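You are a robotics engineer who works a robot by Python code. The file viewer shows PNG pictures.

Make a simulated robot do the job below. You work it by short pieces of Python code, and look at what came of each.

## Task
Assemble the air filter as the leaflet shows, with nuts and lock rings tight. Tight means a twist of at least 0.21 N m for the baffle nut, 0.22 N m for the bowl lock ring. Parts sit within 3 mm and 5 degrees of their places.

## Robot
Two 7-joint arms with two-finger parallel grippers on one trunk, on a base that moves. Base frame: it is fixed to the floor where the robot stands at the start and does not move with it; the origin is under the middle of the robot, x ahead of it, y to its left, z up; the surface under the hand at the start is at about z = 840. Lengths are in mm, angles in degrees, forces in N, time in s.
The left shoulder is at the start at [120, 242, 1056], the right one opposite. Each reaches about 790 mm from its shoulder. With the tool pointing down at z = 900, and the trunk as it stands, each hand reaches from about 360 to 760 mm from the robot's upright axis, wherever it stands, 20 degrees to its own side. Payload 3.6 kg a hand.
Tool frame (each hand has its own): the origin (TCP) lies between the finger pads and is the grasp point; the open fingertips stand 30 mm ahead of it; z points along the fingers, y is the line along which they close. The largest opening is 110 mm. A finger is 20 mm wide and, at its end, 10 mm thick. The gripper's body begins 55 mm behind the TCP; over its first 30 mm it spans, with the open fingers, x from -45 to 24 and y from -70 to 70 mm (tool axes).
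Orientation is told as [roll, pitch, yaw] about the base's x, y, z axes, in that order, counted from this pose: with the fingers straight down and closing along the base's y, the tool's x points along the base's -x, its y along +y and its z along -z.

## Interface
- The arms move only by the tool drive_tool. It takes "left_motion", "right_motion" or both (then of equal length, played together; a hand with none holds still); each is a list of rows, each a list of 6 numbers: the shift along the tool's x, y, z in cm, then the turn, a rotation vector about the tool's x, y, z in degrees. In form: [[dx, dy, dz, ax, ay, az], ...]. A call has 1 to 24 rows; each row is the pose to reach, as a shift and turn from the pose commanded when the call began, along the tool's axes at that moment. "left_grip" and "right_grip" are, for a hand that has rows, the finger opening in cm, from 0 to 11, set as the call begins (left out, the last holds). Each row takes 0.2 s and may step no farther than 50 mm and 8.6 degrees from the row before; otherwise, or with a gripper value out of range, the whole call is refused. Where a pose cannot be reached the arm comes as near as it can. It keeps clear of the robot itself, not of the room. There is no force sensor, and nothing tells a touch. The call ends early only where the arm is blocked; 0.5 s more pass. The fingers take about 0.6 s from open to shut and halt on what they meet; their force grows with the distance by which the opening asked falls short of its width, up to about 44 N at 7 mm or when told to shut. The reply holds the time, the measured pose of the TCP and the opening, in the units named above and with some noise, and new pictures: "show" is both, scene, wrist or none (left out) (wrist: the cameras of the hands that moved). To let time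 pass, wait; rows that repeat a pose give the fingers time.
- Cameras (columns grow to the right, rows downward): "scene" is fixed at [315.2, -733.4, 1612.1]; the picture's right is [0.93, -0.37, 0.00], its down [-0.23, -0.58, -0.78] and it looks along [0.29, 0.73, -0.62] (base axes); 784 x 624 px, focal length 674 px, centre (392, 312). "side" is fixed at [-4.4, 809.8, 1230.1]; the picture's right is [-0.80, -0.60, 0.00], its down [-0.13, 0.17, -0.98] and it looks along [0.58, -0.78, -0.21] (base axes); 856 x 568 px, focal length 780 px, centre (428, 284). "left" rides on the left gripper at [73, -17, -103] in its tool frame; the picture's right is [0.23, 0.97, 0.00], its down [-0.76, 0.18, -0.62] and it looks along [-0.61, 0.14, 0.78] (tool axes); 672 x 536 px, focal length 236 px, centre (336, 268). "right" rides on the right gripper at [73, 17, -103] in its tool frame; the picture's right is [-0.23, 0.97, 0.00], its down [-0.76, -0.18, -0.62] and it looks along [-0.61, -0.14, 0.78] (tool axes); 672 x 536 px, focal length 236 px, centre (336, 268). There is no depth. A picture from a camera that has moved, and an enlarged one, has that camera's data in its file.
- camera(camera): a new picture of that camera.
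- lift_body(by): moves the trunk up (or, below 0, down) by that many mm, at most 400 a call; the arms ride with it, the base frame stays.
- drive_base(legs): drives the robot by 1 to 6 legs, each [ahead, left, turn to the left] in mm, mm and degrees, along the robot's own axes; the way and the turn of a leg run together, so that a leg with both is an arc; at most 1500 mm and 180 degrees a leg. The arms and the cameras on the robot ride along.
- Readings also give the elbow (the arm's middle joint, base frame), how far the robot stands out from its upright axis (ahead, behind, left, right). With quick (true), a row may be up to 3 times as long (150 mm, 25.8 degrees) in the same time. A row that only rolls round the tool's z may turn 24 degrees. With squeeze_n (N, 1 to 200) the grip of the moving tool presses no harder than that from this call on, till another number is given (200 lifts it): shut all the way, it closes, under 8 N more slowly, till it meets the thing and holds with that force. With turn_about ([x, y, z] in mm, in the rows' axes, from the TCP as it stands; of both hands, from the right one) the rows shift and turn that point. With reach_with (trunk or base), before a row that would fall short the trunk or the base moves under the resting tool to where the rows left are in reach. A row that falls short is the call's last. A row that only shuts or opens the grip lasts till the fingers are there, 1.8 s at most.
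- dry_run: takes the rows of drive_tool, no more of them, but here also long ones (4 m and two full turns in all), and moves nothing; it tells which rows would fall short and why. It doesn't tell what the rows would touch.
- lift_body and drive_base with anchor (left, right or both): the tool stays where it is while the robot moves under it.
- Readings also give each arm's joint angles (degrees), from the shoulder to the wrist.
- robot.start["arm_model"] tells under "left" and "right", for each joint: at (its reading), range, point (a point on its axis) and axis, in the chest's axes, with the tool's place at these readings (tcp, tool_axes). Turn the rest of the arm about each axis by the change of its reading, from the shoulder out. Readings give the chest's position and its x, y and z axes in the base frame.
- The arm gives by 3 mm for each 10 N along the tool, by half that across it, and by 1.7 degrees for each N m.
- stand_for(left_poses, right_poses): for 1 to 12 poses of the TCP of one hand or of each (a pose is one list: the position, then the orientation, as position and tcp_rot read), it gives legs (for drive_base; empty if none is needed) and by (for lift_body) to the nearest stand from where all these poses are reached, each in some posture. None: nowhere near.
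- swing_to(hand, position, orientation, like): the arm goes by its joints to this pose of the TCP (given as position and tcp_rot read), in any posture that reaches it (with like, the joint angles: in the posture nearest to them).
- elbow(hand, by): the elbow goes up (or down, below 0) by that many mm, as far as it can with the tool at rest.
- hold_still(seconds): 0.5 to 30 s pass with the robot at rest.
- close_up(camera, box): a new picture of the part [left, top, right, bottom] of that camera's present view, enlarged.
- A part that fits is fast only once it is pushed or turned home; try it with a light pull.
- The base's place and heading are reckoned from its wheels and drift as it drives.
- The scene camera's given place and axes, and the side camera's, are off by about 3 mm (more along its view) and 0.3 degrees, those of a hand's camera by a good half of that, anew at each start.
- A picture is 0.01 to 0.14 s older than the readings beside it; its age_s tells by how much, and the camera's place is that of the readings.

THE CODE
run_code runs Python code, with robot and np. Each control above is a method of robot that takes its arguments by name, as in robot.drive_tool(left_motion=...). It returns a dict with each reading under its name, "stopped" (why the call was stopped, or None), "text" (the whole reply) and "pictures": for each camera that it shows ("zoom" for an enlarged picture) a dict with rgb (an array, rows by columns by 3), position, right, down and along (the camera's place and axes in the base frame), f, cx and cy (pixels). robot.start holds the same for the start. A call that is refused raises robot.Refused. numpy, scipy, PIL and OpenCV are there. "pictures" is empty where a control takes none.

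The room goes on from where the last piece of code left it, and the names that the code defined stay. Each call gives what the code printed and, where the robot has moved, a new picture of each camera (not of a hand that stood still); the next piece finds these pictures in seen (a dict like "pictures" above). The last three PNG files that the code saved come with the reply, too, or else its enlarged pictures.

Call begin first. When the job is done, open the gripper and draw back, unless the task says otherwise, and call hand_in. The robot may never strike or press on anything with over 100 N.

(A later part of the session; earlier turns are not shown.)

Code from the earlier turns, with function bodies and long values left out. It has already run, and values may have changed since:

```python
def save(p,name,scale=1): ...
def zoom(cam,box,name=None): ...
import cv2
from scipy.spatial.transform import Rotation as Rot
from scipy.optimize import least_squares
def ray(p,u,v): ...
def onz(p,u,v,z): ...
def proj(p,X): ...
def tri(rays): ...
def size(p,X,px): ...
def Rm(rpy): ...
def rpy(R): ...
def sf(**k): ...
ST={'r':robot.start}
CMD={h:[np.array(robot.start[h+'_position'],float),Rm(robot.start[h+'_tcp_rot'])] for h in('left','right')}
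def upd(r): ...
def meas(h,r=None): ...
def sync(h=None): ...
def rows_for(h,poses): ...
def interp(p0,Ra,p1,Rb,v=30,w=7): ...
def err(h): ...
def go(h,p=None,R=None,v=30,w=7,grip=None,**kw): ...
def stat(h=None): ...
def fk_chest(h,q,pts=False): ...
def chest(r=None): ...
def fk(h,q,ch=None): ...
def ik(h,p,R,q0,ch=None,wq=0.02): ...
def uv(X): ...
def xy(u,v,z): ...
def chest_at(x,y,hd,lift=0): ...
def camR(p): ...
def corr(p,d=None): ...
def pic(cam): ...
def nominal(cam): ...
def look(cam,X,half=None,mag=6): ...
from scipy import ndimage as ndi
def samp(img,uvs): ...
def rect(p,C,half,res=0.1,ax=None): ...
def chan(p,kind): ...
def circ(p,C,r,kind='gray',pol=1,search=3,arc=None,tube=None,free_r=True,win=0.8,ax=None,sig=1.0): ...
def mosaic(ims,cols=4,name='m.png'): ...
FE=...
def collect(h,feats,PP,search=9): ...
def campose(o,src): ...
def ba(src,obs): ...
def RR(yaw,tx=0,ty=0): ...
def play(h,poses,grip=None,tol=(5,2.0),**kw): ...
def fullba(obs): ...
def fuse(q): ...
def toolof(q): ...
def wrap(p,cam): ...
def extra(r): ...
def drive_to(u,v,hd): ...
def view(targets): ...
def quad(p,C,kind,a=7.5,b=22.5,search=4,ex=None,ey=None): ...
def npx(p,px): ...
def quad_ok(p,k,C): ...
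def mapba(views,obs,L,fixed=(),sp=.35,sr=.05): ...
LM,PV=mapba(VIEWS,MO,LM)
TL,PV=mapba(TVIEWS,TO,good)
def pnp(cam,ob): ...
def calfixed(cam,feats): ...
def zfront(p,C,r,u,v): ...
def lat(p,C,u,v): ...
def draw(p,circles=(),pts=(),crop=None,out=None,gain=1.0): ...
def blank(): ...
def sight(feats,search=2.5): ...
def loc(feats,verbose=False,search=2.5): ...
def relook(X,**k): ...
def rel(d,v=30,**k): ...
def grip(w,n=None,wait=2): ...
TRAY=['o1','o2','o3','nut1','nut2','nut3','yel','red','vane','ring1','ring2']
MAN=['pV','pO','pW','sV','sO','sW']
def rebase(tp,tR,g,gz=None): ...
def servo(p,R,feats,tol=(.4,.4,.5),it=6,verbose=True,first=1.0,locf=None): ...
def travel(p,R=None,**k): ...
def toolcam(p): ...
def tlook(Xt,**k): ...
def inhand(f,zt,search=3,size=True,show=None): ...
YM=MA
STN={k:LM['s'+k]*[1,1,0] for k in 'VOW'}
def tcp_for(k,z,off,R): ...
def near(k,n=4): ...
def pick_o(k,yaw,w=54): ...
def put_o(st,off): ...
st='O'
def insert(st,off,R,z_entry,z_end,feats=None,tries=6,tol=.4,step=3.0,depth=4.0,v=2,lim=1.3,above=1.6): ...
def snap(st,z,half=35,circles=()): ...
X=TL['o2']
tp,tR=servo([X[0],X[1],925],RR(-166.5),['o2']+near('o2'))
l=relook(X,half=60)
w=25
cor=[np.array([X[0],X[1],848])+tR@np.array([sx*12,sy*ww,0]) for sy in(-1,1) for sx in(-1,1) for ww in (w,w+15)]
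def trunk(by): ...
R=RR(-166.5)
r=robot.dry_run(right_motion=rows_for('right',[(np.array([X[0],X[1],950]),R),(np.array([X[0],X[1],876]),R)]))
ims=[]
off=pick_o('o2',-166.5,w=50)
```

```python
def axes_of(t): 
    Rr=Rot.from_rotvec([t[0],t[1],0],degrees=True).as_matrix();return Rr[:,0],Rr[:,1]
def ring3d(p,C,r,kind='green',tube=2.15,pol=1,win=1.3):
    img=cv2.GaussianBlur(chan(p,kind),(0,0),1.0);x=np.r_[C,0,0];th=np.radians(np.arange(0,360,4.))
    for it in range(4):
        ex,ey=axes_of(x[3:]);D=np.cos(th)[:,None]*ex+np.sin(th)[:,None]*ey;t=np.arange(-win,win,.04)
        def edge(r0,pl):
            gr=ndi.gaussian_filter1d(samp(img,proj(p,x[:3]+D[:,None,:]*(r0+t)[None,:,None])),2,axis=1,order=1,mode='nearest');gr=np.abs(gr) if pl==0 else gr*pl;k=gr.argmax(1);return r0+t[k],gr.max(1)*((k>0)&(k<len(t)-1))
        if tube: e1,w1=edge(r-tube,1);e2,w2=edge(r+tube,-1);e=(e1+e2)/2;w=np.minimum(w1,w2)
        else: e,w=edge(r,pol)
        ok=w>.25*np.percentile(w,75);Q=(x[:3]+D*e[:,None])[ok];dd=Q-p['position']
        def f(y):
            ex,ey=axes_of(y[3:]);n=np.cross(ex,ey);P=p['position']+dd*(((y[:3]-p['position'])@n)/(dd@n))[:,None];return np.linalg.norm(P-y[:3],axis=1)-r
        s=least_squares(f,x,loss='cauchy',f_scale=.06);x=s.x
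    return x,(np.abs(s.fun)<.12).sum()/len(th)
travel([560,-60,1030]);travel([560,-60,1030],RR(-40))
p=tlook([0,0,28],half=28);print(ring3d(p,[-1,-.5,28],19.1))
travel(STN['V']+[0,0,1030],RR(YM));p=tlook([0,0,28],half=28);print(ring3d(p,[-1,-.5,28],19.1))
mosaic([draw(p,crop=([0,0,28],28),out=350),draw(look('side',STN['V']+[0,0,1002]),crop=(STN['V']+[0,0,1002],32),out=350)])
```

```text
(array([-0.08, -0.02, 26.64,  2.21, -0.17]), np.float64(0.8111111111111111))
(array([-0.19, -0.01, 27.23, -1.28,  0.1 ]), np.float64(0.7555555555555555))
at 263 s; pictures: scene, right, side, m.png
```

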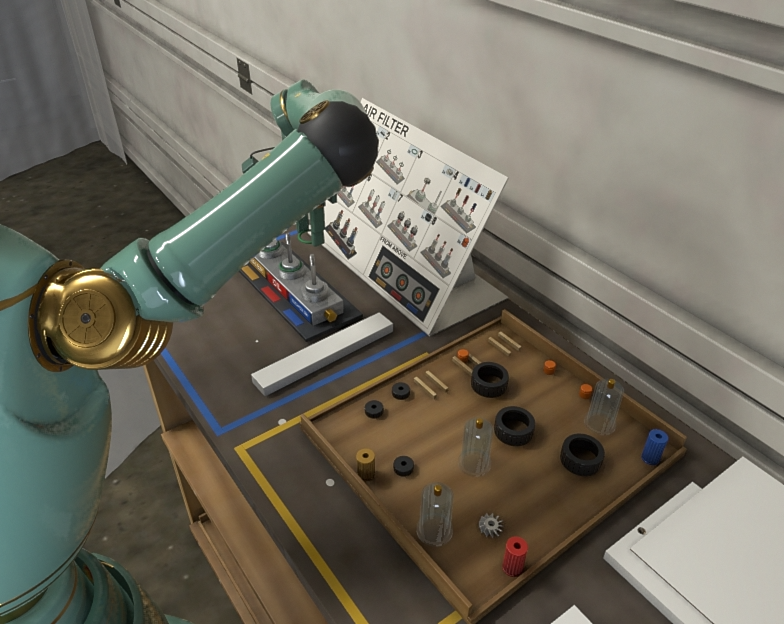

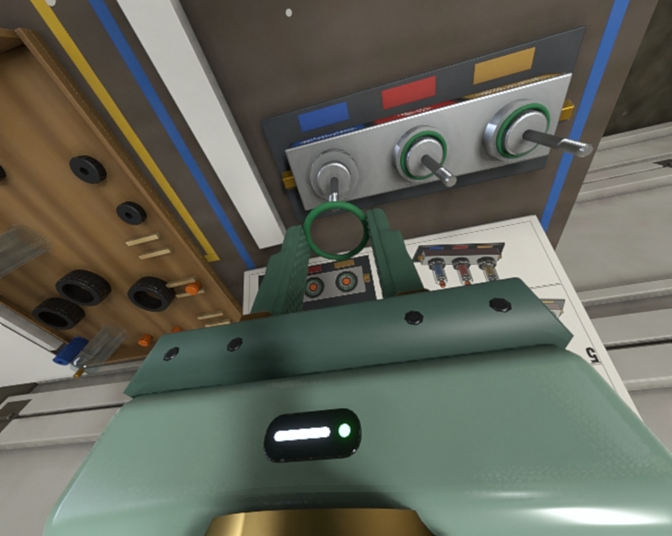

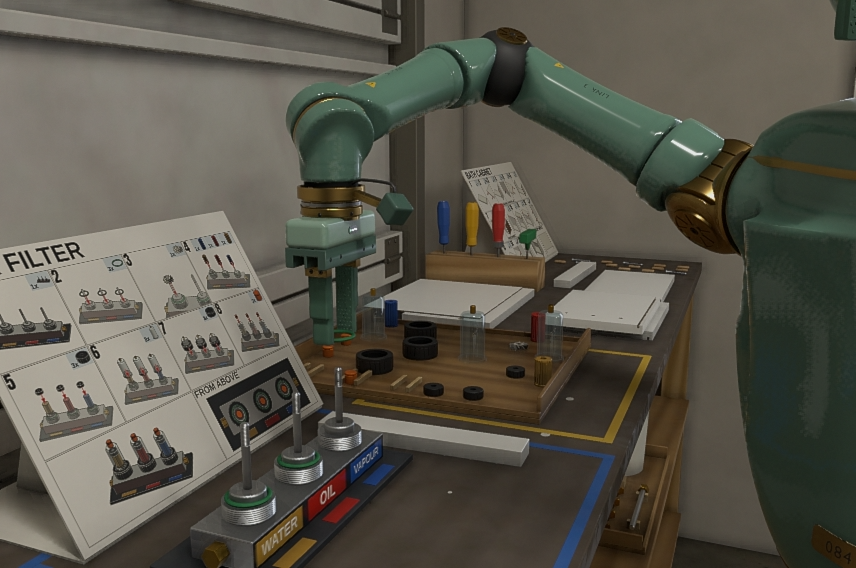

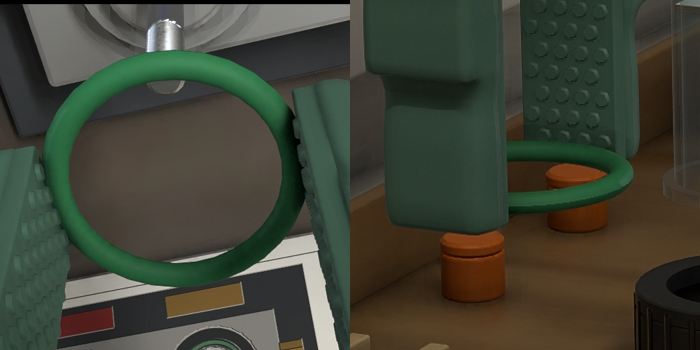

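```python
R=RR(YM);off=np.array([-.3,-.1,27.6]);st='V'
servo(tcp_for(st,1002,off,R),R,MAN,tol=(1.5,1.5,2))
go('right',tcp_for(st,911,off,R),R,v=20)
ok=insert(st,off,R,906,897.9,depth=8.2);print(ok)
ims=[];snap(st,900,circles=[(STN[st]+[0,0,897],19.1)]);mosaic(ims)
```

```text
servo 0 [-0.9  -1.14  1.15] [ 0.08 -0.11  0.2 ] n 14
 servo 5 [ 0.22 -0.23  0.17] [ 0.19 -0.21 -0.27] n 13
  z 904.6 [ 0.76 -0.37  0.63]
  z 901.6 [ 0.56 -0.44  0.82]
  z 898.6 [ 0.18 -0.5  -0.11]
  z 897.9 [ 0.19 -0.5   0.61]
True
at 276 s; pictures: scene, right, side, m.png
```

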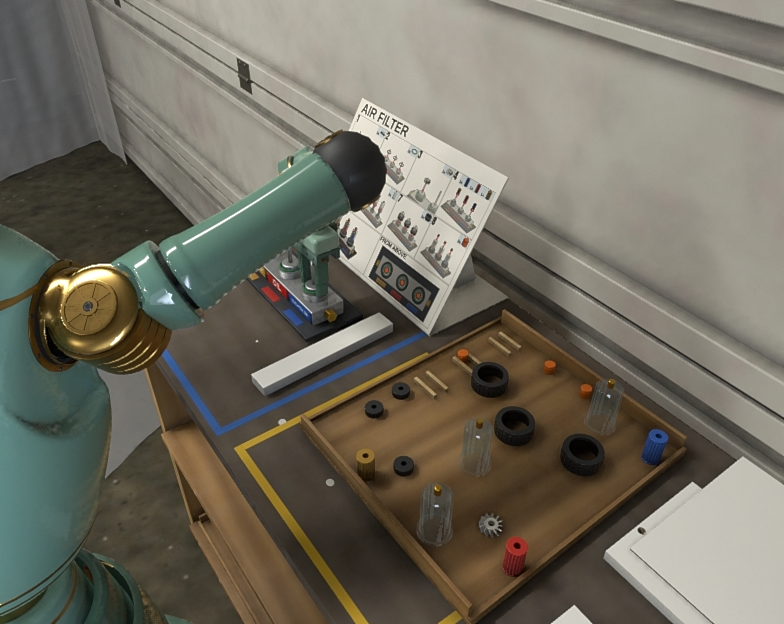

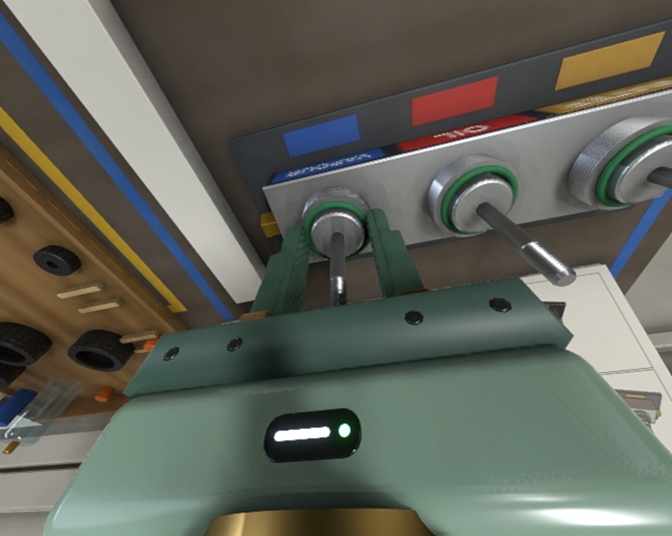

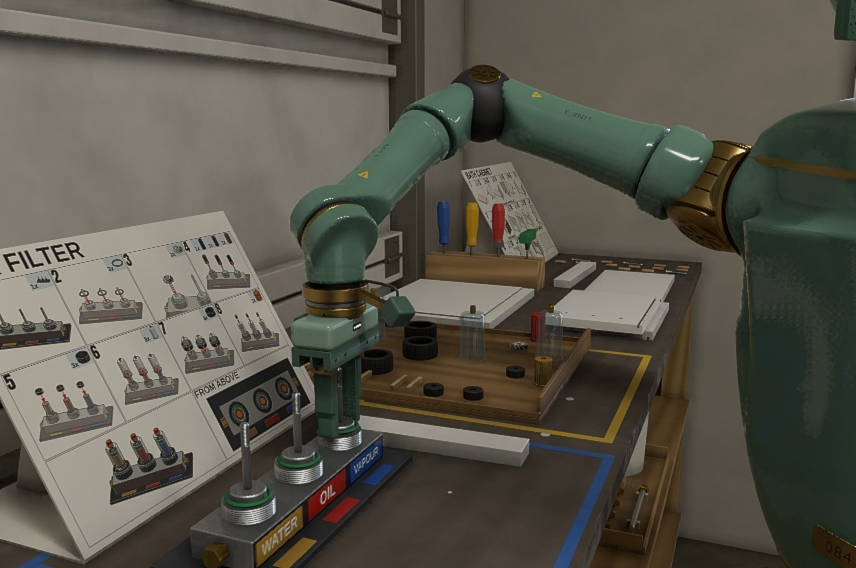

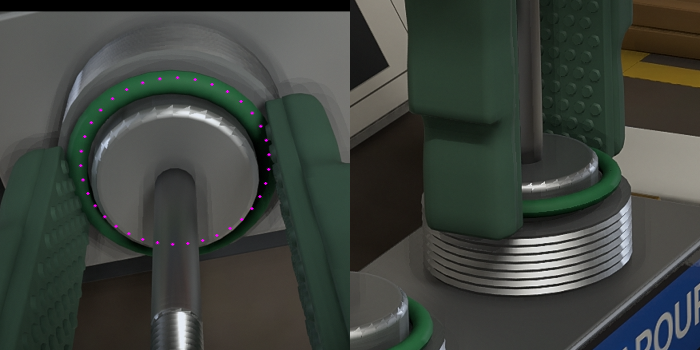

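```python
grip(52,12,wait=3);rel([0,0,15],v=8);travel([*CMD['right'][0][:2],1030])
def pick(k,yaw,w,ztip,n=12,F=None,wclose=None,hover=None):
    X=TL[k];R=RR(yaw);F=F or [k]+near(k);zt=ztip+30;hover=hover or X[2]+30+12
    travel([X[0],X[1],1030],R,grip=w);travel([X[0],X[1],max(hover,zt+8)+15])
    servo([X[0],X[1],max(hover,zt+8)],R,F,tol=(1,1,2),it=3)
    go('right',[X[0],X[1],zt+2.5],R,v=12)
    tp,tR=servo([X[0],X[1],zt],R,F,tol=(.5,.5,.5),first=.6)
    w=grip(wclose or 0,n,wait=6);tp,tR=loc([j for j in F if j!=k]);print('w',w,'part in tool',tR.T@(X-tp))
    if k in TRAY: TRAY.remove(k)
    o0=inhand(FE[k],tp[2]-X[2],size=False) if k in FE and k[:4]!='bowl' else None
    rel([0,0,12],v=4);rel([0,0,60],v=15);travel([X[0],X[1],1030])
    return tR.T@(X-tp)
travel([600,-100,1030],RR(-40))
ims=[];o=pick('vane',-48,44,849.0,n=10);off=inhand(FE['vane'],o[2],size=False,show=ims);stat('right');mosaic(ims)
```

```text
servo 1 [ 0.71 -0.5   0.2 ] [-0.1   0.17 -0.12] n 1
 servo 6 [-0.16 -0.4  -0.1 ] [ 0.15 -0.19  0.14] n 1
w 30.1 part in tool [ 0.35 -0.89 23.42]
 inhand [ 0.46 -0.07 23.41] r 4.55 n 0.87 by size [ 1.28  0.12 21.99]
 inhand [ 0.46 -0.06 23.42] r 4.56 n 1.00 by size [ 1.4   0.15 21.8 ]
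right [632.9, -303.0, 1030.4] [-0.3, -0.1, -48.3] w 30.1 q [64.4, 140.2, -78.0, 95.6, -90.4, 90.6, -143.9] err [0.63 0.13 0.16] [-0.07  0.02 -0.09]
at 302 s; pictures: scene, right, side, m.png
```

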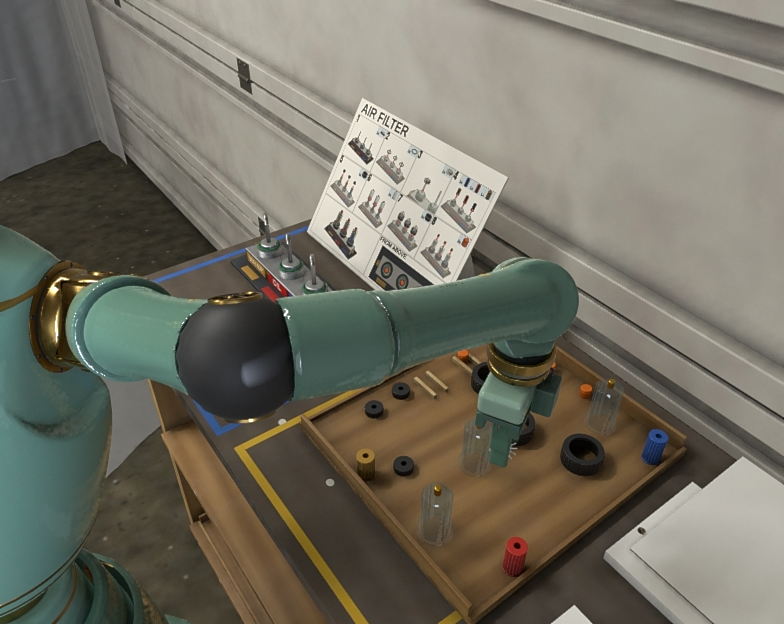

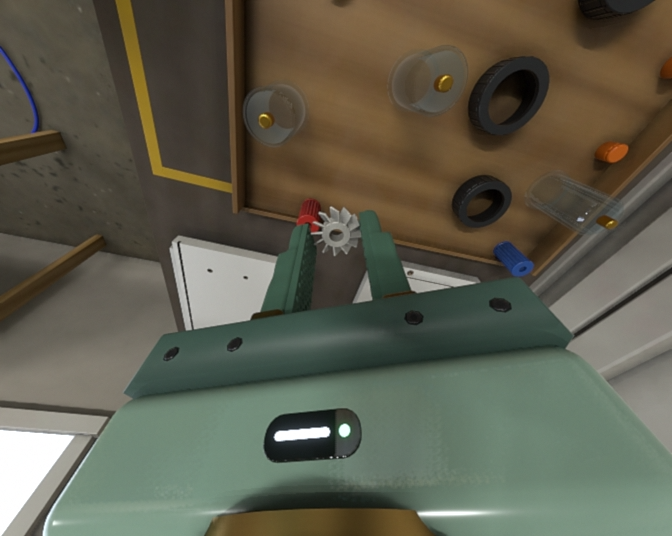

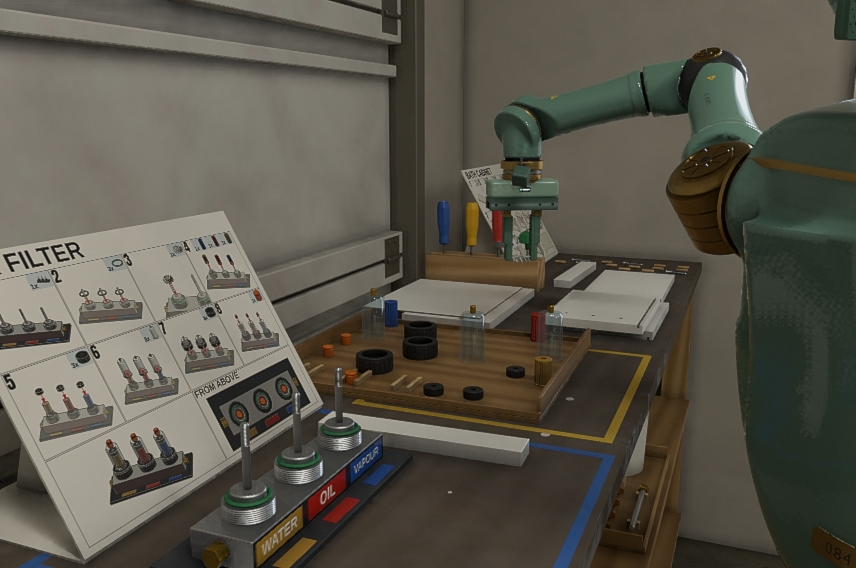

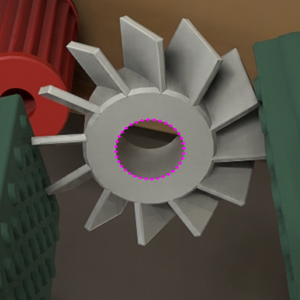

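```python
R=RR(-30);st='W';H=8
travel([600,-50,1030],R);travel(STN[st]+[0,0,1030],R)
servo(tcp_for(st,966+H+12,off,R),R,MAN,tol=(1,1,1.5))
tp,tR=servo(tcp_for(st,966+H+3,off,R),R,MAN,tol=(.5,.5,1),first=.6)
def side_ray(C,f,search=1.5):
    p=look('side',C);o=circ(p,C,search=search,free_r=False,**{**f,'win':.6});return ray(p,*o['px']),o,p
def side_bias(st):
    r_,o,p=side_ray(LM['s'+st],dict(r=2.98,pol=0));return (np.eye(3)-np.outer(r_[1],r_[1]))@(LM['s'+st]-r_[0]),o['n']
def both(f,off,tp,tR):
    C=tp+tR@off;p=relook(C,half=20);o=circ(p,C,search=1.5,**f);r1=ray(p,*o['px']);r2,o2,p2=side_ray(C,f)
    X,e=tri([r1,r2]);print(' both',tR.T@(X-tp),np.round(e,2),'n',o['n'],o2['n']);return tR.T@(X-tp),p,p2
print([side_bias(k) for k in 'VOW'])
o2,p1,p2=both(FE['vane'],off,tp,tR);C=tp+tR@off
mosaic([draw(p1,[(C,4.5),(LM['sW'],3)],crop=(C,22),out=400),draw(p2,[(C,4.5),(LM['sW'],3)],crop=(C-[0,0,6],25),out=400)]);stat('right')
```

```text
servo 1 [-0.67 -0.05  0.55] [ 0.18  0.   -0.  ] n 12
 servo 1 [ 0.23 -0.02 -0.25] [0.18 0.01 0.01] n 12
[(array([0.14, 0.11, 0.05]), 0.6333333333333333), (array([-0.01, -0.03,  0.03]), 0.32222222222222224), (array([-0.86, -1.01, -0.06]), 0.2777777777777778)]
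 both [ 0.67  0.1  22.98] [0.1 0.1] n 1.0 1.0
right [513.6, 385.7, 1001.1] [-0.2, -0.1, -30.1] w 30.1 q [103.1, 29.0, -84.6, 62.9, -131.9, 119.7, -97.1] err [-0.36  0.2   0.53] [-0.11  0.02 -0.1 ]
at 313 s; pictures: scene, right, side, m.png
```

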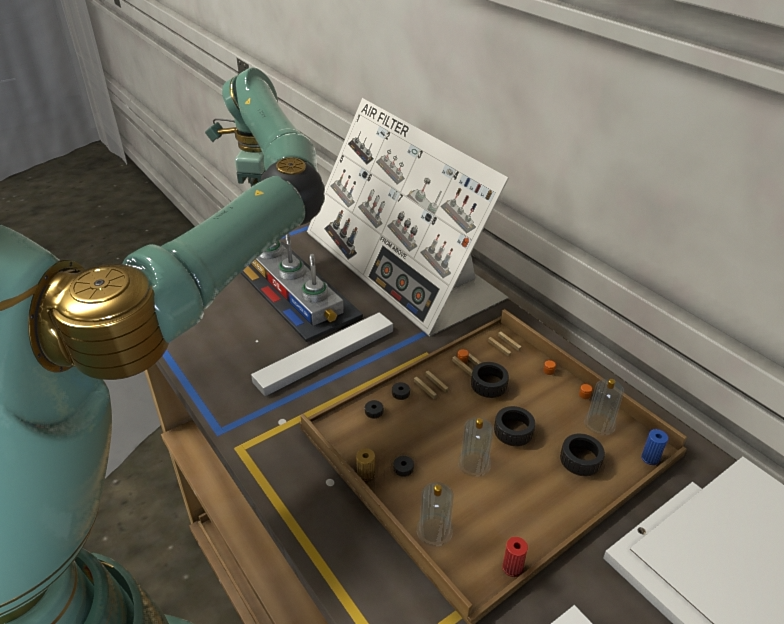

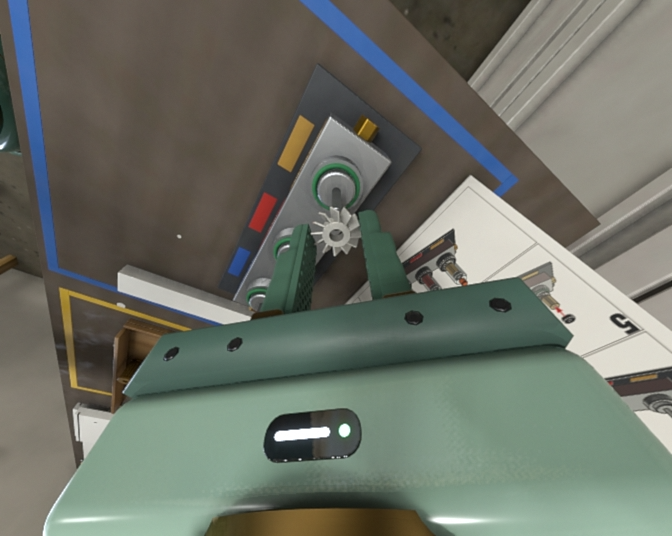

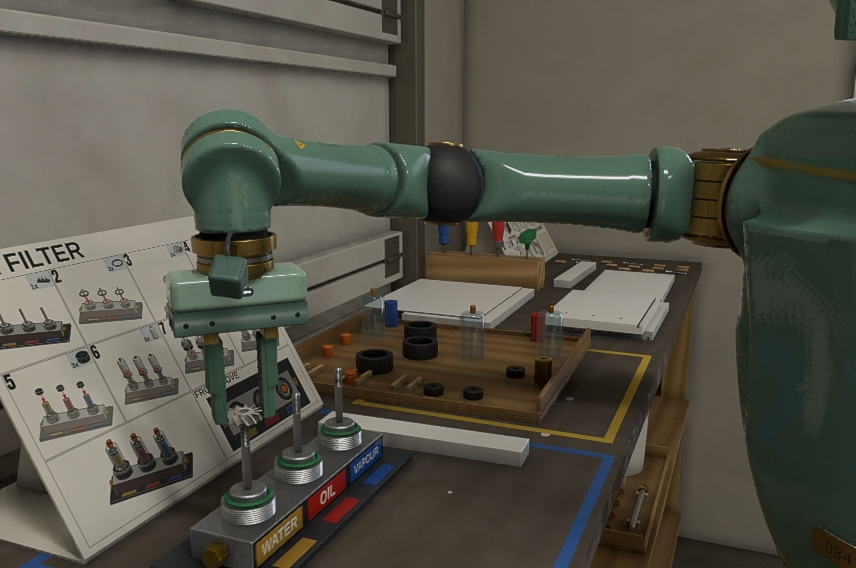

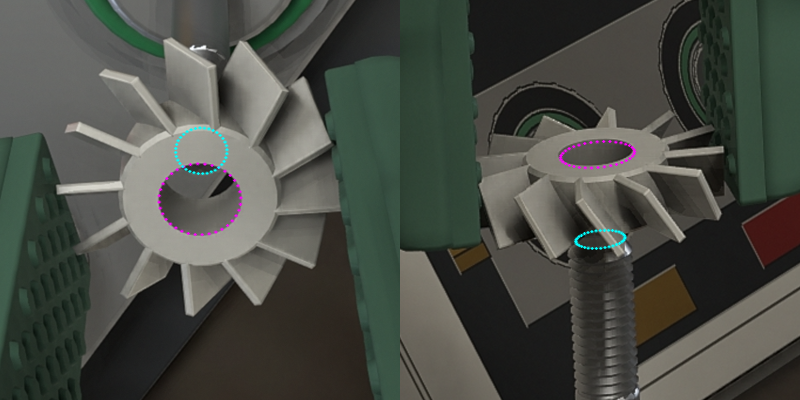

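```python
off=np.array([.6,.03,23.1])
ok=insert(st,off,R,966+H,904.4+H,depth=5);print(ok);inhand(FE['vane'],off[2])
def slide(st,off,R,z0,z1,step=15,feats=None,lim=2.0,v=6):
    z=z0
    while z>z1+.01:
        z=max(z1,z-step);go('right',tcp_for(st,z,off,R),R,v=v);tp,tR=loc(feats or MAN);e=tp-CMD['right'][0];print('  z %.1f'%z,e)
        if e[2]>lim: return False
        rebase(tp,tR,.25,0)
    return True
if ok:
    print(slide(st,off,R,966+H-5,904.7+H));inhand(FE['vane'],off[2])
ims=[];snap(st,908);mosaic(ims)
```

```text
servo 1 [ 0.2   0.38 -0.49] [ 0.14 -0.03  0.01] n 12
  z 972.6 [-0.12  0.19  0.26]
  z 969.6 [ 0.01  0.23 -0.19]
  z 969.0 [ 0.15 -0.34 -0.03]
True
 inhand [ 0.61 -0.02 23.1 ] r 4.54 n 1.00 by size [ 1.27  0.13 21.96]
  z 954.0 [ 0.37  0.65 -0.07]
  z 939.0 [-0.1  -0.17 -0.33]
  z 924.0 [-0.38 -0.47  0.43]
  z 912.7 [-0.79 -0.03  0.07]
True
 inhand [ 0.59 -0.   23.1 ] r 4.57 n 0.62 by size [ 1.69  0.24 21.19]
at 324 s; pictures: scene, right, side, m.png
```

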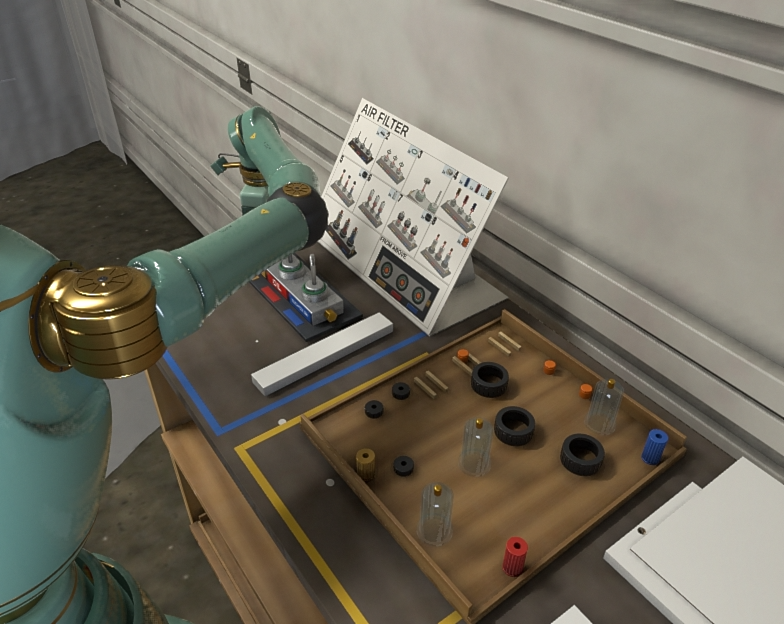

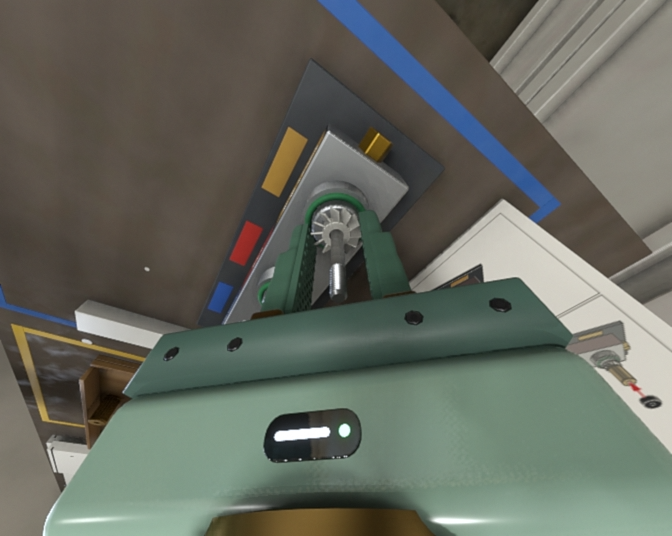

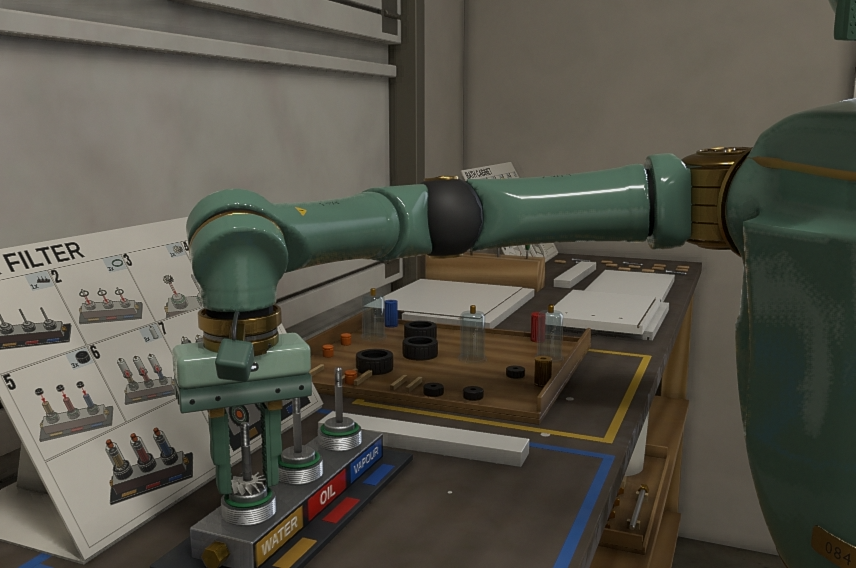

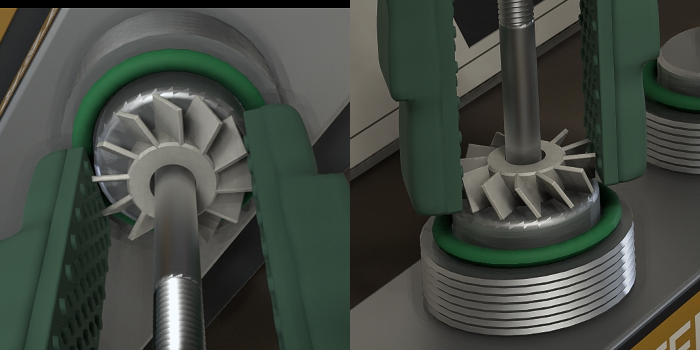

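```python
grip(42,12,wait=3);rel([0,0,15],v=8);travel([*CMD['right'][0][:2],1030])
travel([570,-60,1030],RR(-45));travel([560,-120,1030],RR(-166.5))
ims=[];o=pick('yel',-166.5,40,861,n=15);off=inhand(FE['yel'],o[2],size=False,show=ims);stat('right')
R=RR(-30);st='W';H=40
travel([570,-100,1030],RR(-166.5));travel([570,-60,1030],R);travel(STN[st]+[0,0,1030],R)
servo(tcp_for(st,966+H+12,off,R),R,MAN,tol=(1,1,1.5))
tp,tR=servo(tcp_for(st,966+H+3,off,R),R,MAN,tol=(.5,.5,1),first=.6)
o2,p1,p2=both(FE['yel'],off,tp,tR);C=tp+tR@off
ims+=[draw(p1,[(C,4.5),(C-[0,0,H],12.6)],crop=(C-[0,0,15],28),out=400),draw(p2,[(C,4.5),(C-[0,0,H],12.6),(LM['s'+st],3)],crop=(C-[0,0,25],35),out=400)];mosaic(ims)
```

```text
servo 2 [ 0.46 -0.28  0.18] [ 0.06  0.   -0.07] n 3
 servo 1 [-0.25 -0.24 -0.05] [ 0.09  0.02 -0.04] n 2
w 24.8 part in tool [-0.49  0.66  3.33]
 inhand [-0.45 -0.11  3.33] r 4.56 n 0.87 by size [0.49 0.1  1.98]
 inhand [-0.45 -0.1   3.33] r 4.55 n 0.92 by size [0.37 0.08 2.15]
right [509.6, -164.5, 1029.6] [0.1, -0.1, -166.5] w 24.8 q [97.9, 139.2, -71.6, 135.4, -120.3, 124.7, 0.3] err [-0.21 -0.25 -0.16] [-0.03  0.03 -0.01]
 servo 1 [0.89 0.07 0.77] [-0.12  0.22  0.04] n 12
 servo 3 [ 0.4  -0.16  0.37] [-0.02  0.12 -0.01] n 12
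 both [-0.06  0.05  2.75] [0.07 0.07] n 1.0 0.9666666666666667
at 366 s; pictures: scene, right, side, m.png
```

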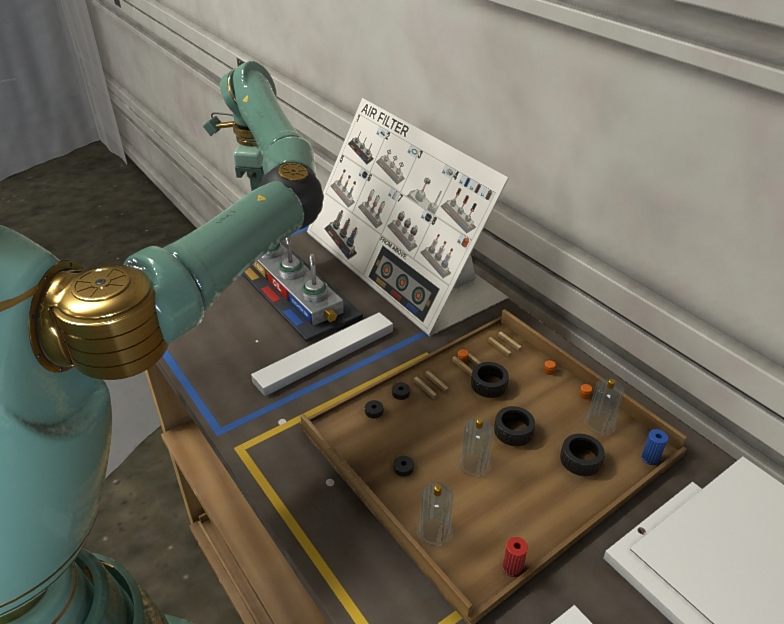

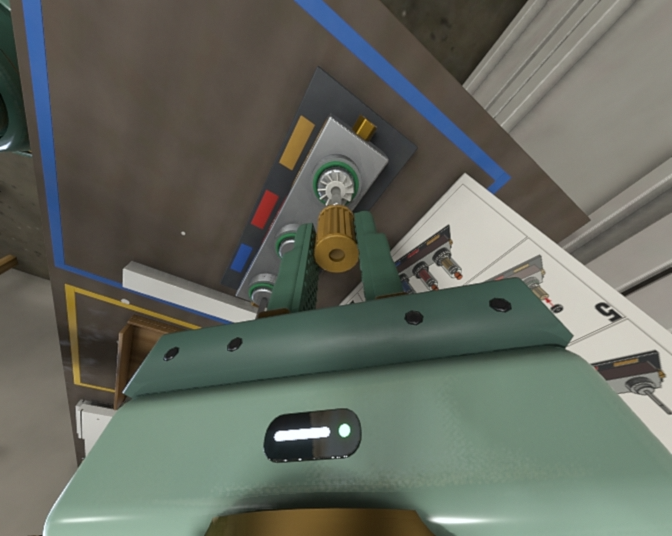

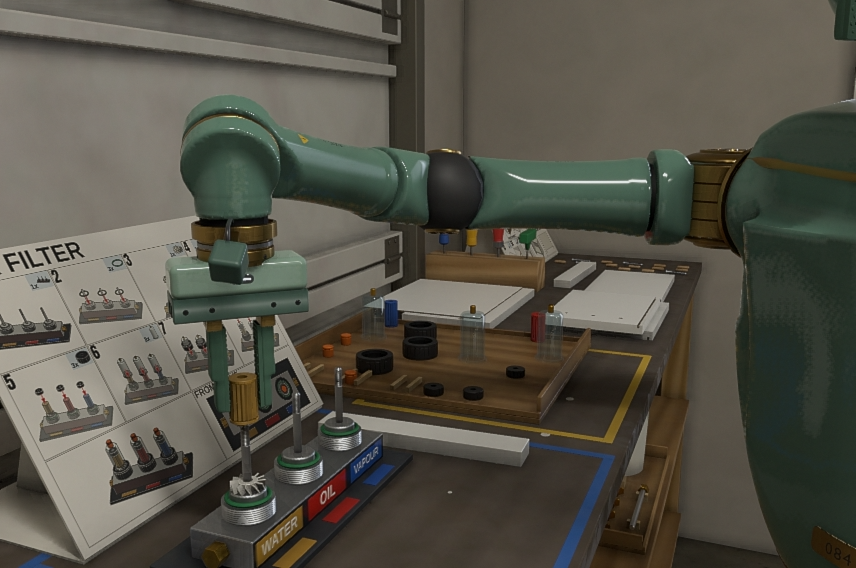

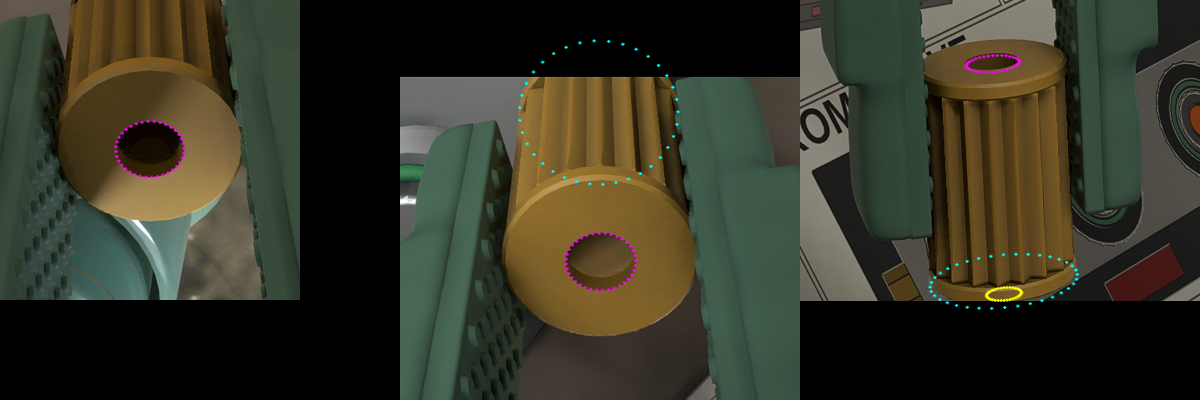

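```python
off=np.array([-.2,0,2.95])
ok=insert(st,off,R,966+H,952.2,depth=5);print(ok);inhand(FE['yel'],off[2])
if ok:
    print(slide(st,off,R,966+H-5,952.5));inhand(FE['yel'],off[2])
ims=[];snap(st,935,half=40);mosaic(ims)
```

```text
servo 3 [-0.2   0.   -0.06] [ 0.16 -0.21 -0.24] n 12
  z 1004.6 [-0.19  0.47 -0.03]
  z 1001.6 [ 0.41 -0.38  0.23]
  z 1001.0 [ 0.7   0.22 -0.01]
True
 inhand [-0.2  -0.06  2.95] r 4.56 n 1.00 by size [0.73 0.15 1.62]
  z 986.0 [-0.27 -0.75 -0.26]
  z 971.0 [0.01 0.2  0.23]
  z 956.0 [0.2  0.03 1.06]
  z 952.5 [-0.39 -0.42  0.96]
True
 inhand [-0.19 -0.05  2.95] r 4.57 n 0.50 by size [0.94 0.2  1.32]
at 378 s; pictures: scene, right, side, m.png
```

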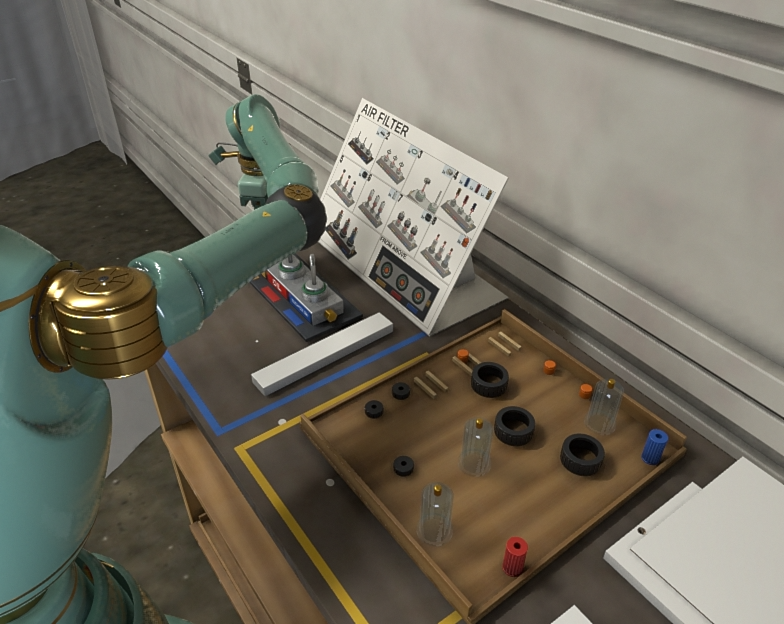

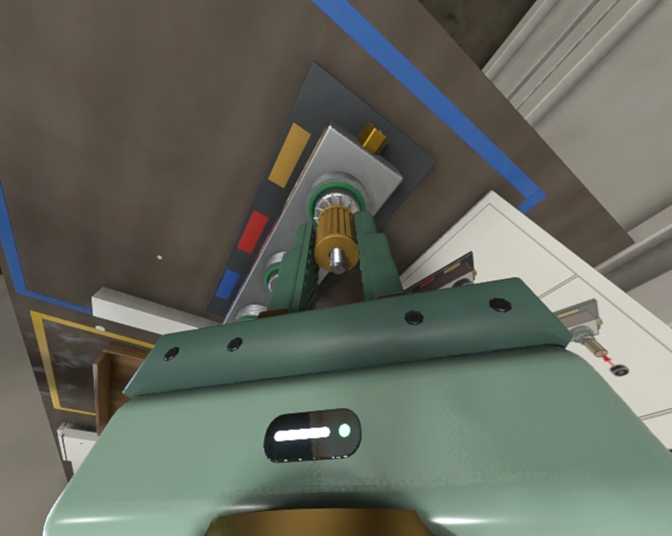

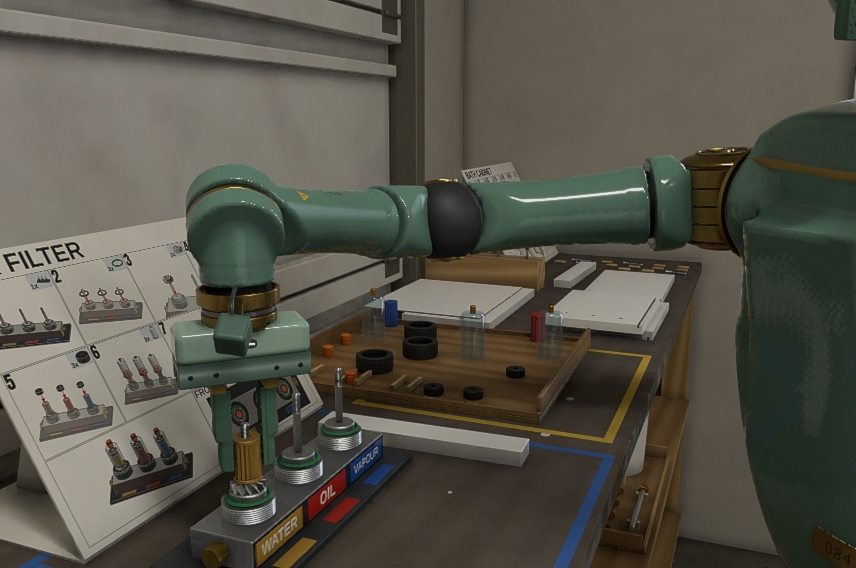

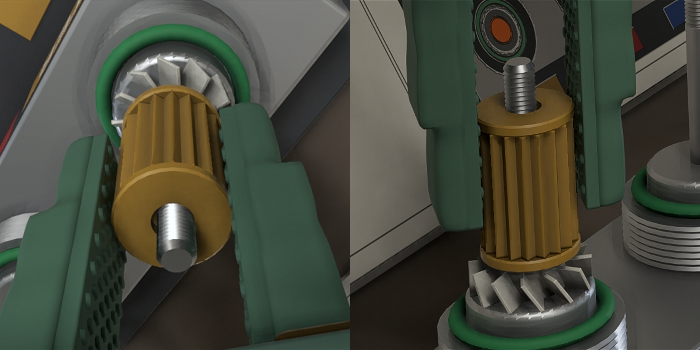

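```python
grip(40,12,wait=3);rel([0,0,15],v=8);travel([*CMD['right'][0][:2],1030])
travel([600,-60,1030],RR(-45))
ims=[];o=pick('red',-65,40,869,n=15);off=inhand(FE['red'],o[2],size=False,show=ims);stat('right')
def lineup(k,st,H,off,yaw=-30,zc=1035):
    R=RR(yaw)
    travel([*CMD['right'][0][:2],zc]);travel([600,-60,zc],RR(-45));travel(STN[st]+[0,0,zc],R)
    servo(tcp_for(st,966+H+12,off,R),R,MAN,tol=(1,1,1.5))
    tp,tR=servo(tcp_for(st,966+H+3,off,R),R,MAN,tol=(.6,.6,1),first=.6)
    o2,p1,p2=both(FE[k],off,tp,tR);C=tp+tR@off
    ims.append(draw(look('side',C-[0,0,H/2]),[(C,4.5),(LM['s'+st],3)],crop=(C-[0,0,H/2+3],H/2+15),out=350))
    return R,o2
st='O';H=48
R,o2=lineup('red',st,H,off)
assert np.linalg.norm(o2-off)<1.5
off=.35*off+.65*o2
ok=insert(st,off,R,966+H,952.2,depth=5);print(ok);inhand(FE['red'],off[2])
if ok:
    print(slide(st,off,R,966+H-5,952.5));inhand(FE['red'],off[2])
snap(st,930,half=40);mosaic(ims)
```

```text
servo 2 [-0.47 -0.97 -0.64] [ 0.26 -0.03  0.3 ] n 1
 servo 6 [0.05 0.32 0.21] [ 0.36 -0.18  0.24] n 1
w 24.2 part in tool [ 0.21 -0.19  3.65]
 inhand [-0.44 -0.11  3.65] r 4.58 n 0.87 by size [0.84 0.18 1.81]
 inhand [-0.45 -0.11  3.65] r 4.57 n 0.83 by size [0.7  0.15 2.  ]
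right [628.8, -364.3, 1029.1] [-0.3, -0.3, -65.2] w 24.2 q [90.3, 138.4, -76.8, 86.4, -123.2, 119.3, -146.3] err [ 0.12 -0.04 -0.36] [-0.07  0.02 -0.02]
 servo 1 [0.32 0.22 0.93] [0.21 0.21 0.01] n 12
 servo 1 [ 0.3   0.27 -0.2 ] [0.14 0.27 0.01] n 12
 both [0.01 0.11 2.94] [0.14 0.14] n 1.0 0.9111111111111111
 servo 5 [-0.22 -0.08 -0.07] [0.23 0.19 0.  ] n 13
  z 1012.6 [-0.59  0.87  0.56]
  z 1009.6 [-0.06  0.32 -0.52]
  z 1009.0 [-0.08  0.29  0.07]
True
 inhand [-0.12 -0.08  3.19] r 4.56 n 1.00 by size [0.85 0.14 1.79]
  z 994.0 [ 0.1   0.27 -0.19]
  z 979.0 [-0.39  0.09  0.31]
  z 964.0 [-0.05  0.02  1.18]
  z 952.5 [0.01 0.41 0.01]
True
 inhand [-0.08 -0.1   3.19] r 4.56 n 0.51 by size [0.81 0.1  1.9 ]
at 431 s; pictures: scene, right, side, m.png
```

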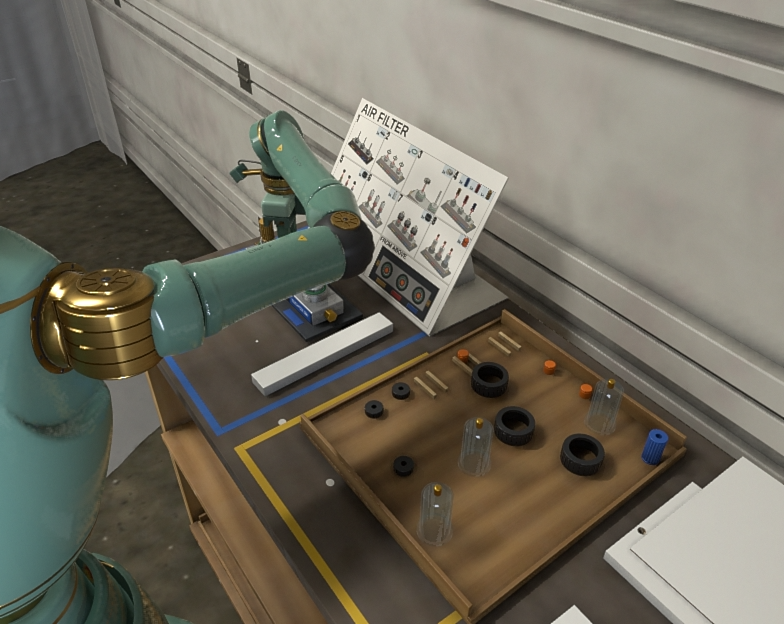

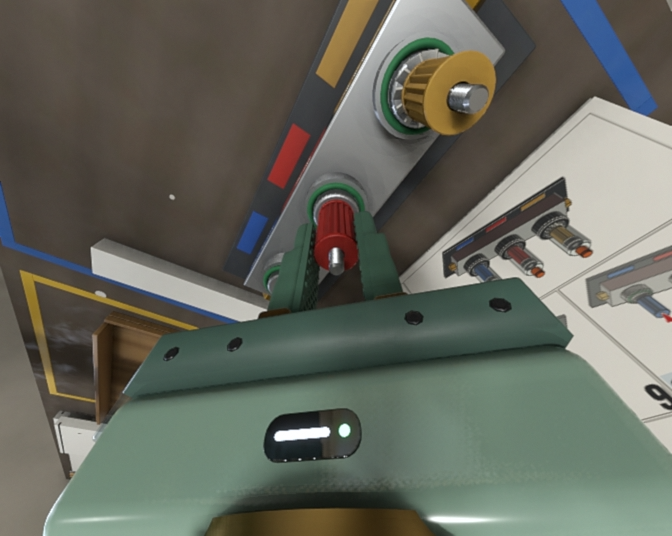

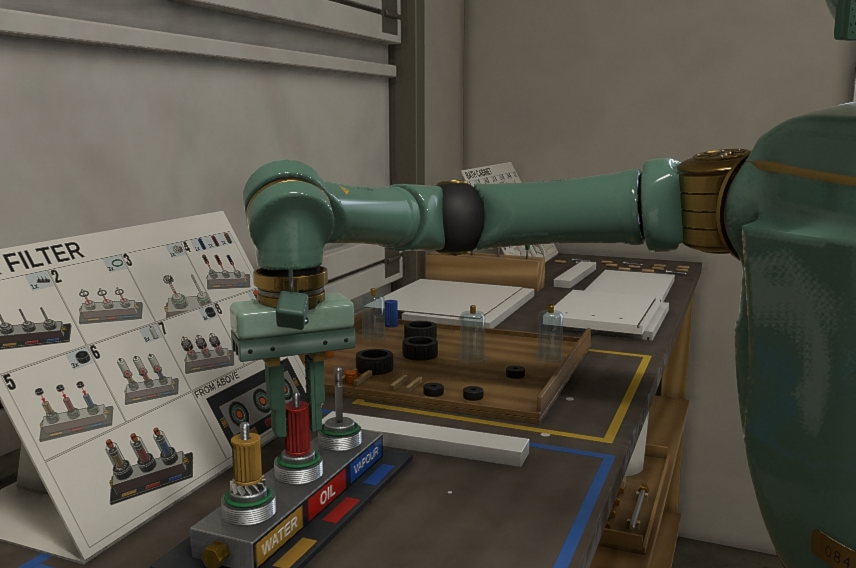

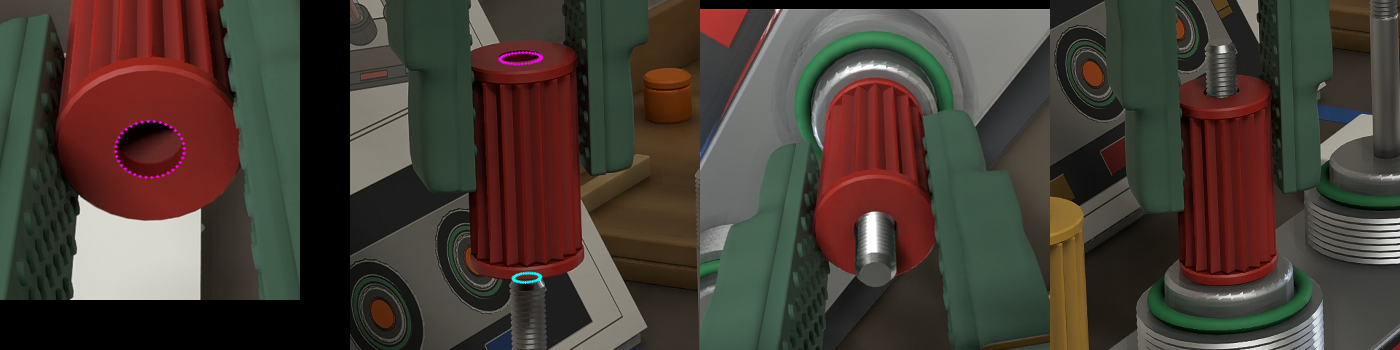

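```python
grip(40,12,wait=3);rel([0,0,15],v=8);travel([*CMD['right'][0][:2],1030]);travel([600,0,1110],RR(-20))
trunk(-80);stat()
lp=pic('left');zl=zoom('left',[170,0,430,208],'z1.png');zl=wrap(zl,'left')
sw=look('scene',[880,-130,860],mag=3.5);save(sw,'z2.png')
```

```text
[]
left [30.3, 308.0, 1222.8] [-0.1, 0.3, 59.8] w 109.9 q [161.5, 35.7, -82.2, 103.3, -92.4, 147.6, -156.2] err [0. 0. 0.] [0. 0. 0.]
right [598.6, 0.6, 1028.0] [0.2, -0.2, -20.1] w 40.5 q [52.4, 123.1, -27.2, 114.8, -96.4, 110.0, -128.6] err [0. 0. 0.] [0. 0. 0.]
base [-3.6, -36.6, 59.8] chest [48.1, 47.9, 1062.9] [0.4842, 0.8287, -0.2809] trunk [-175.0, 588.0] out [396.0, 314.0, 465.0, 582.0]
at 440 s; pictures: scene, right, left, side, z1.png, z2.png
```

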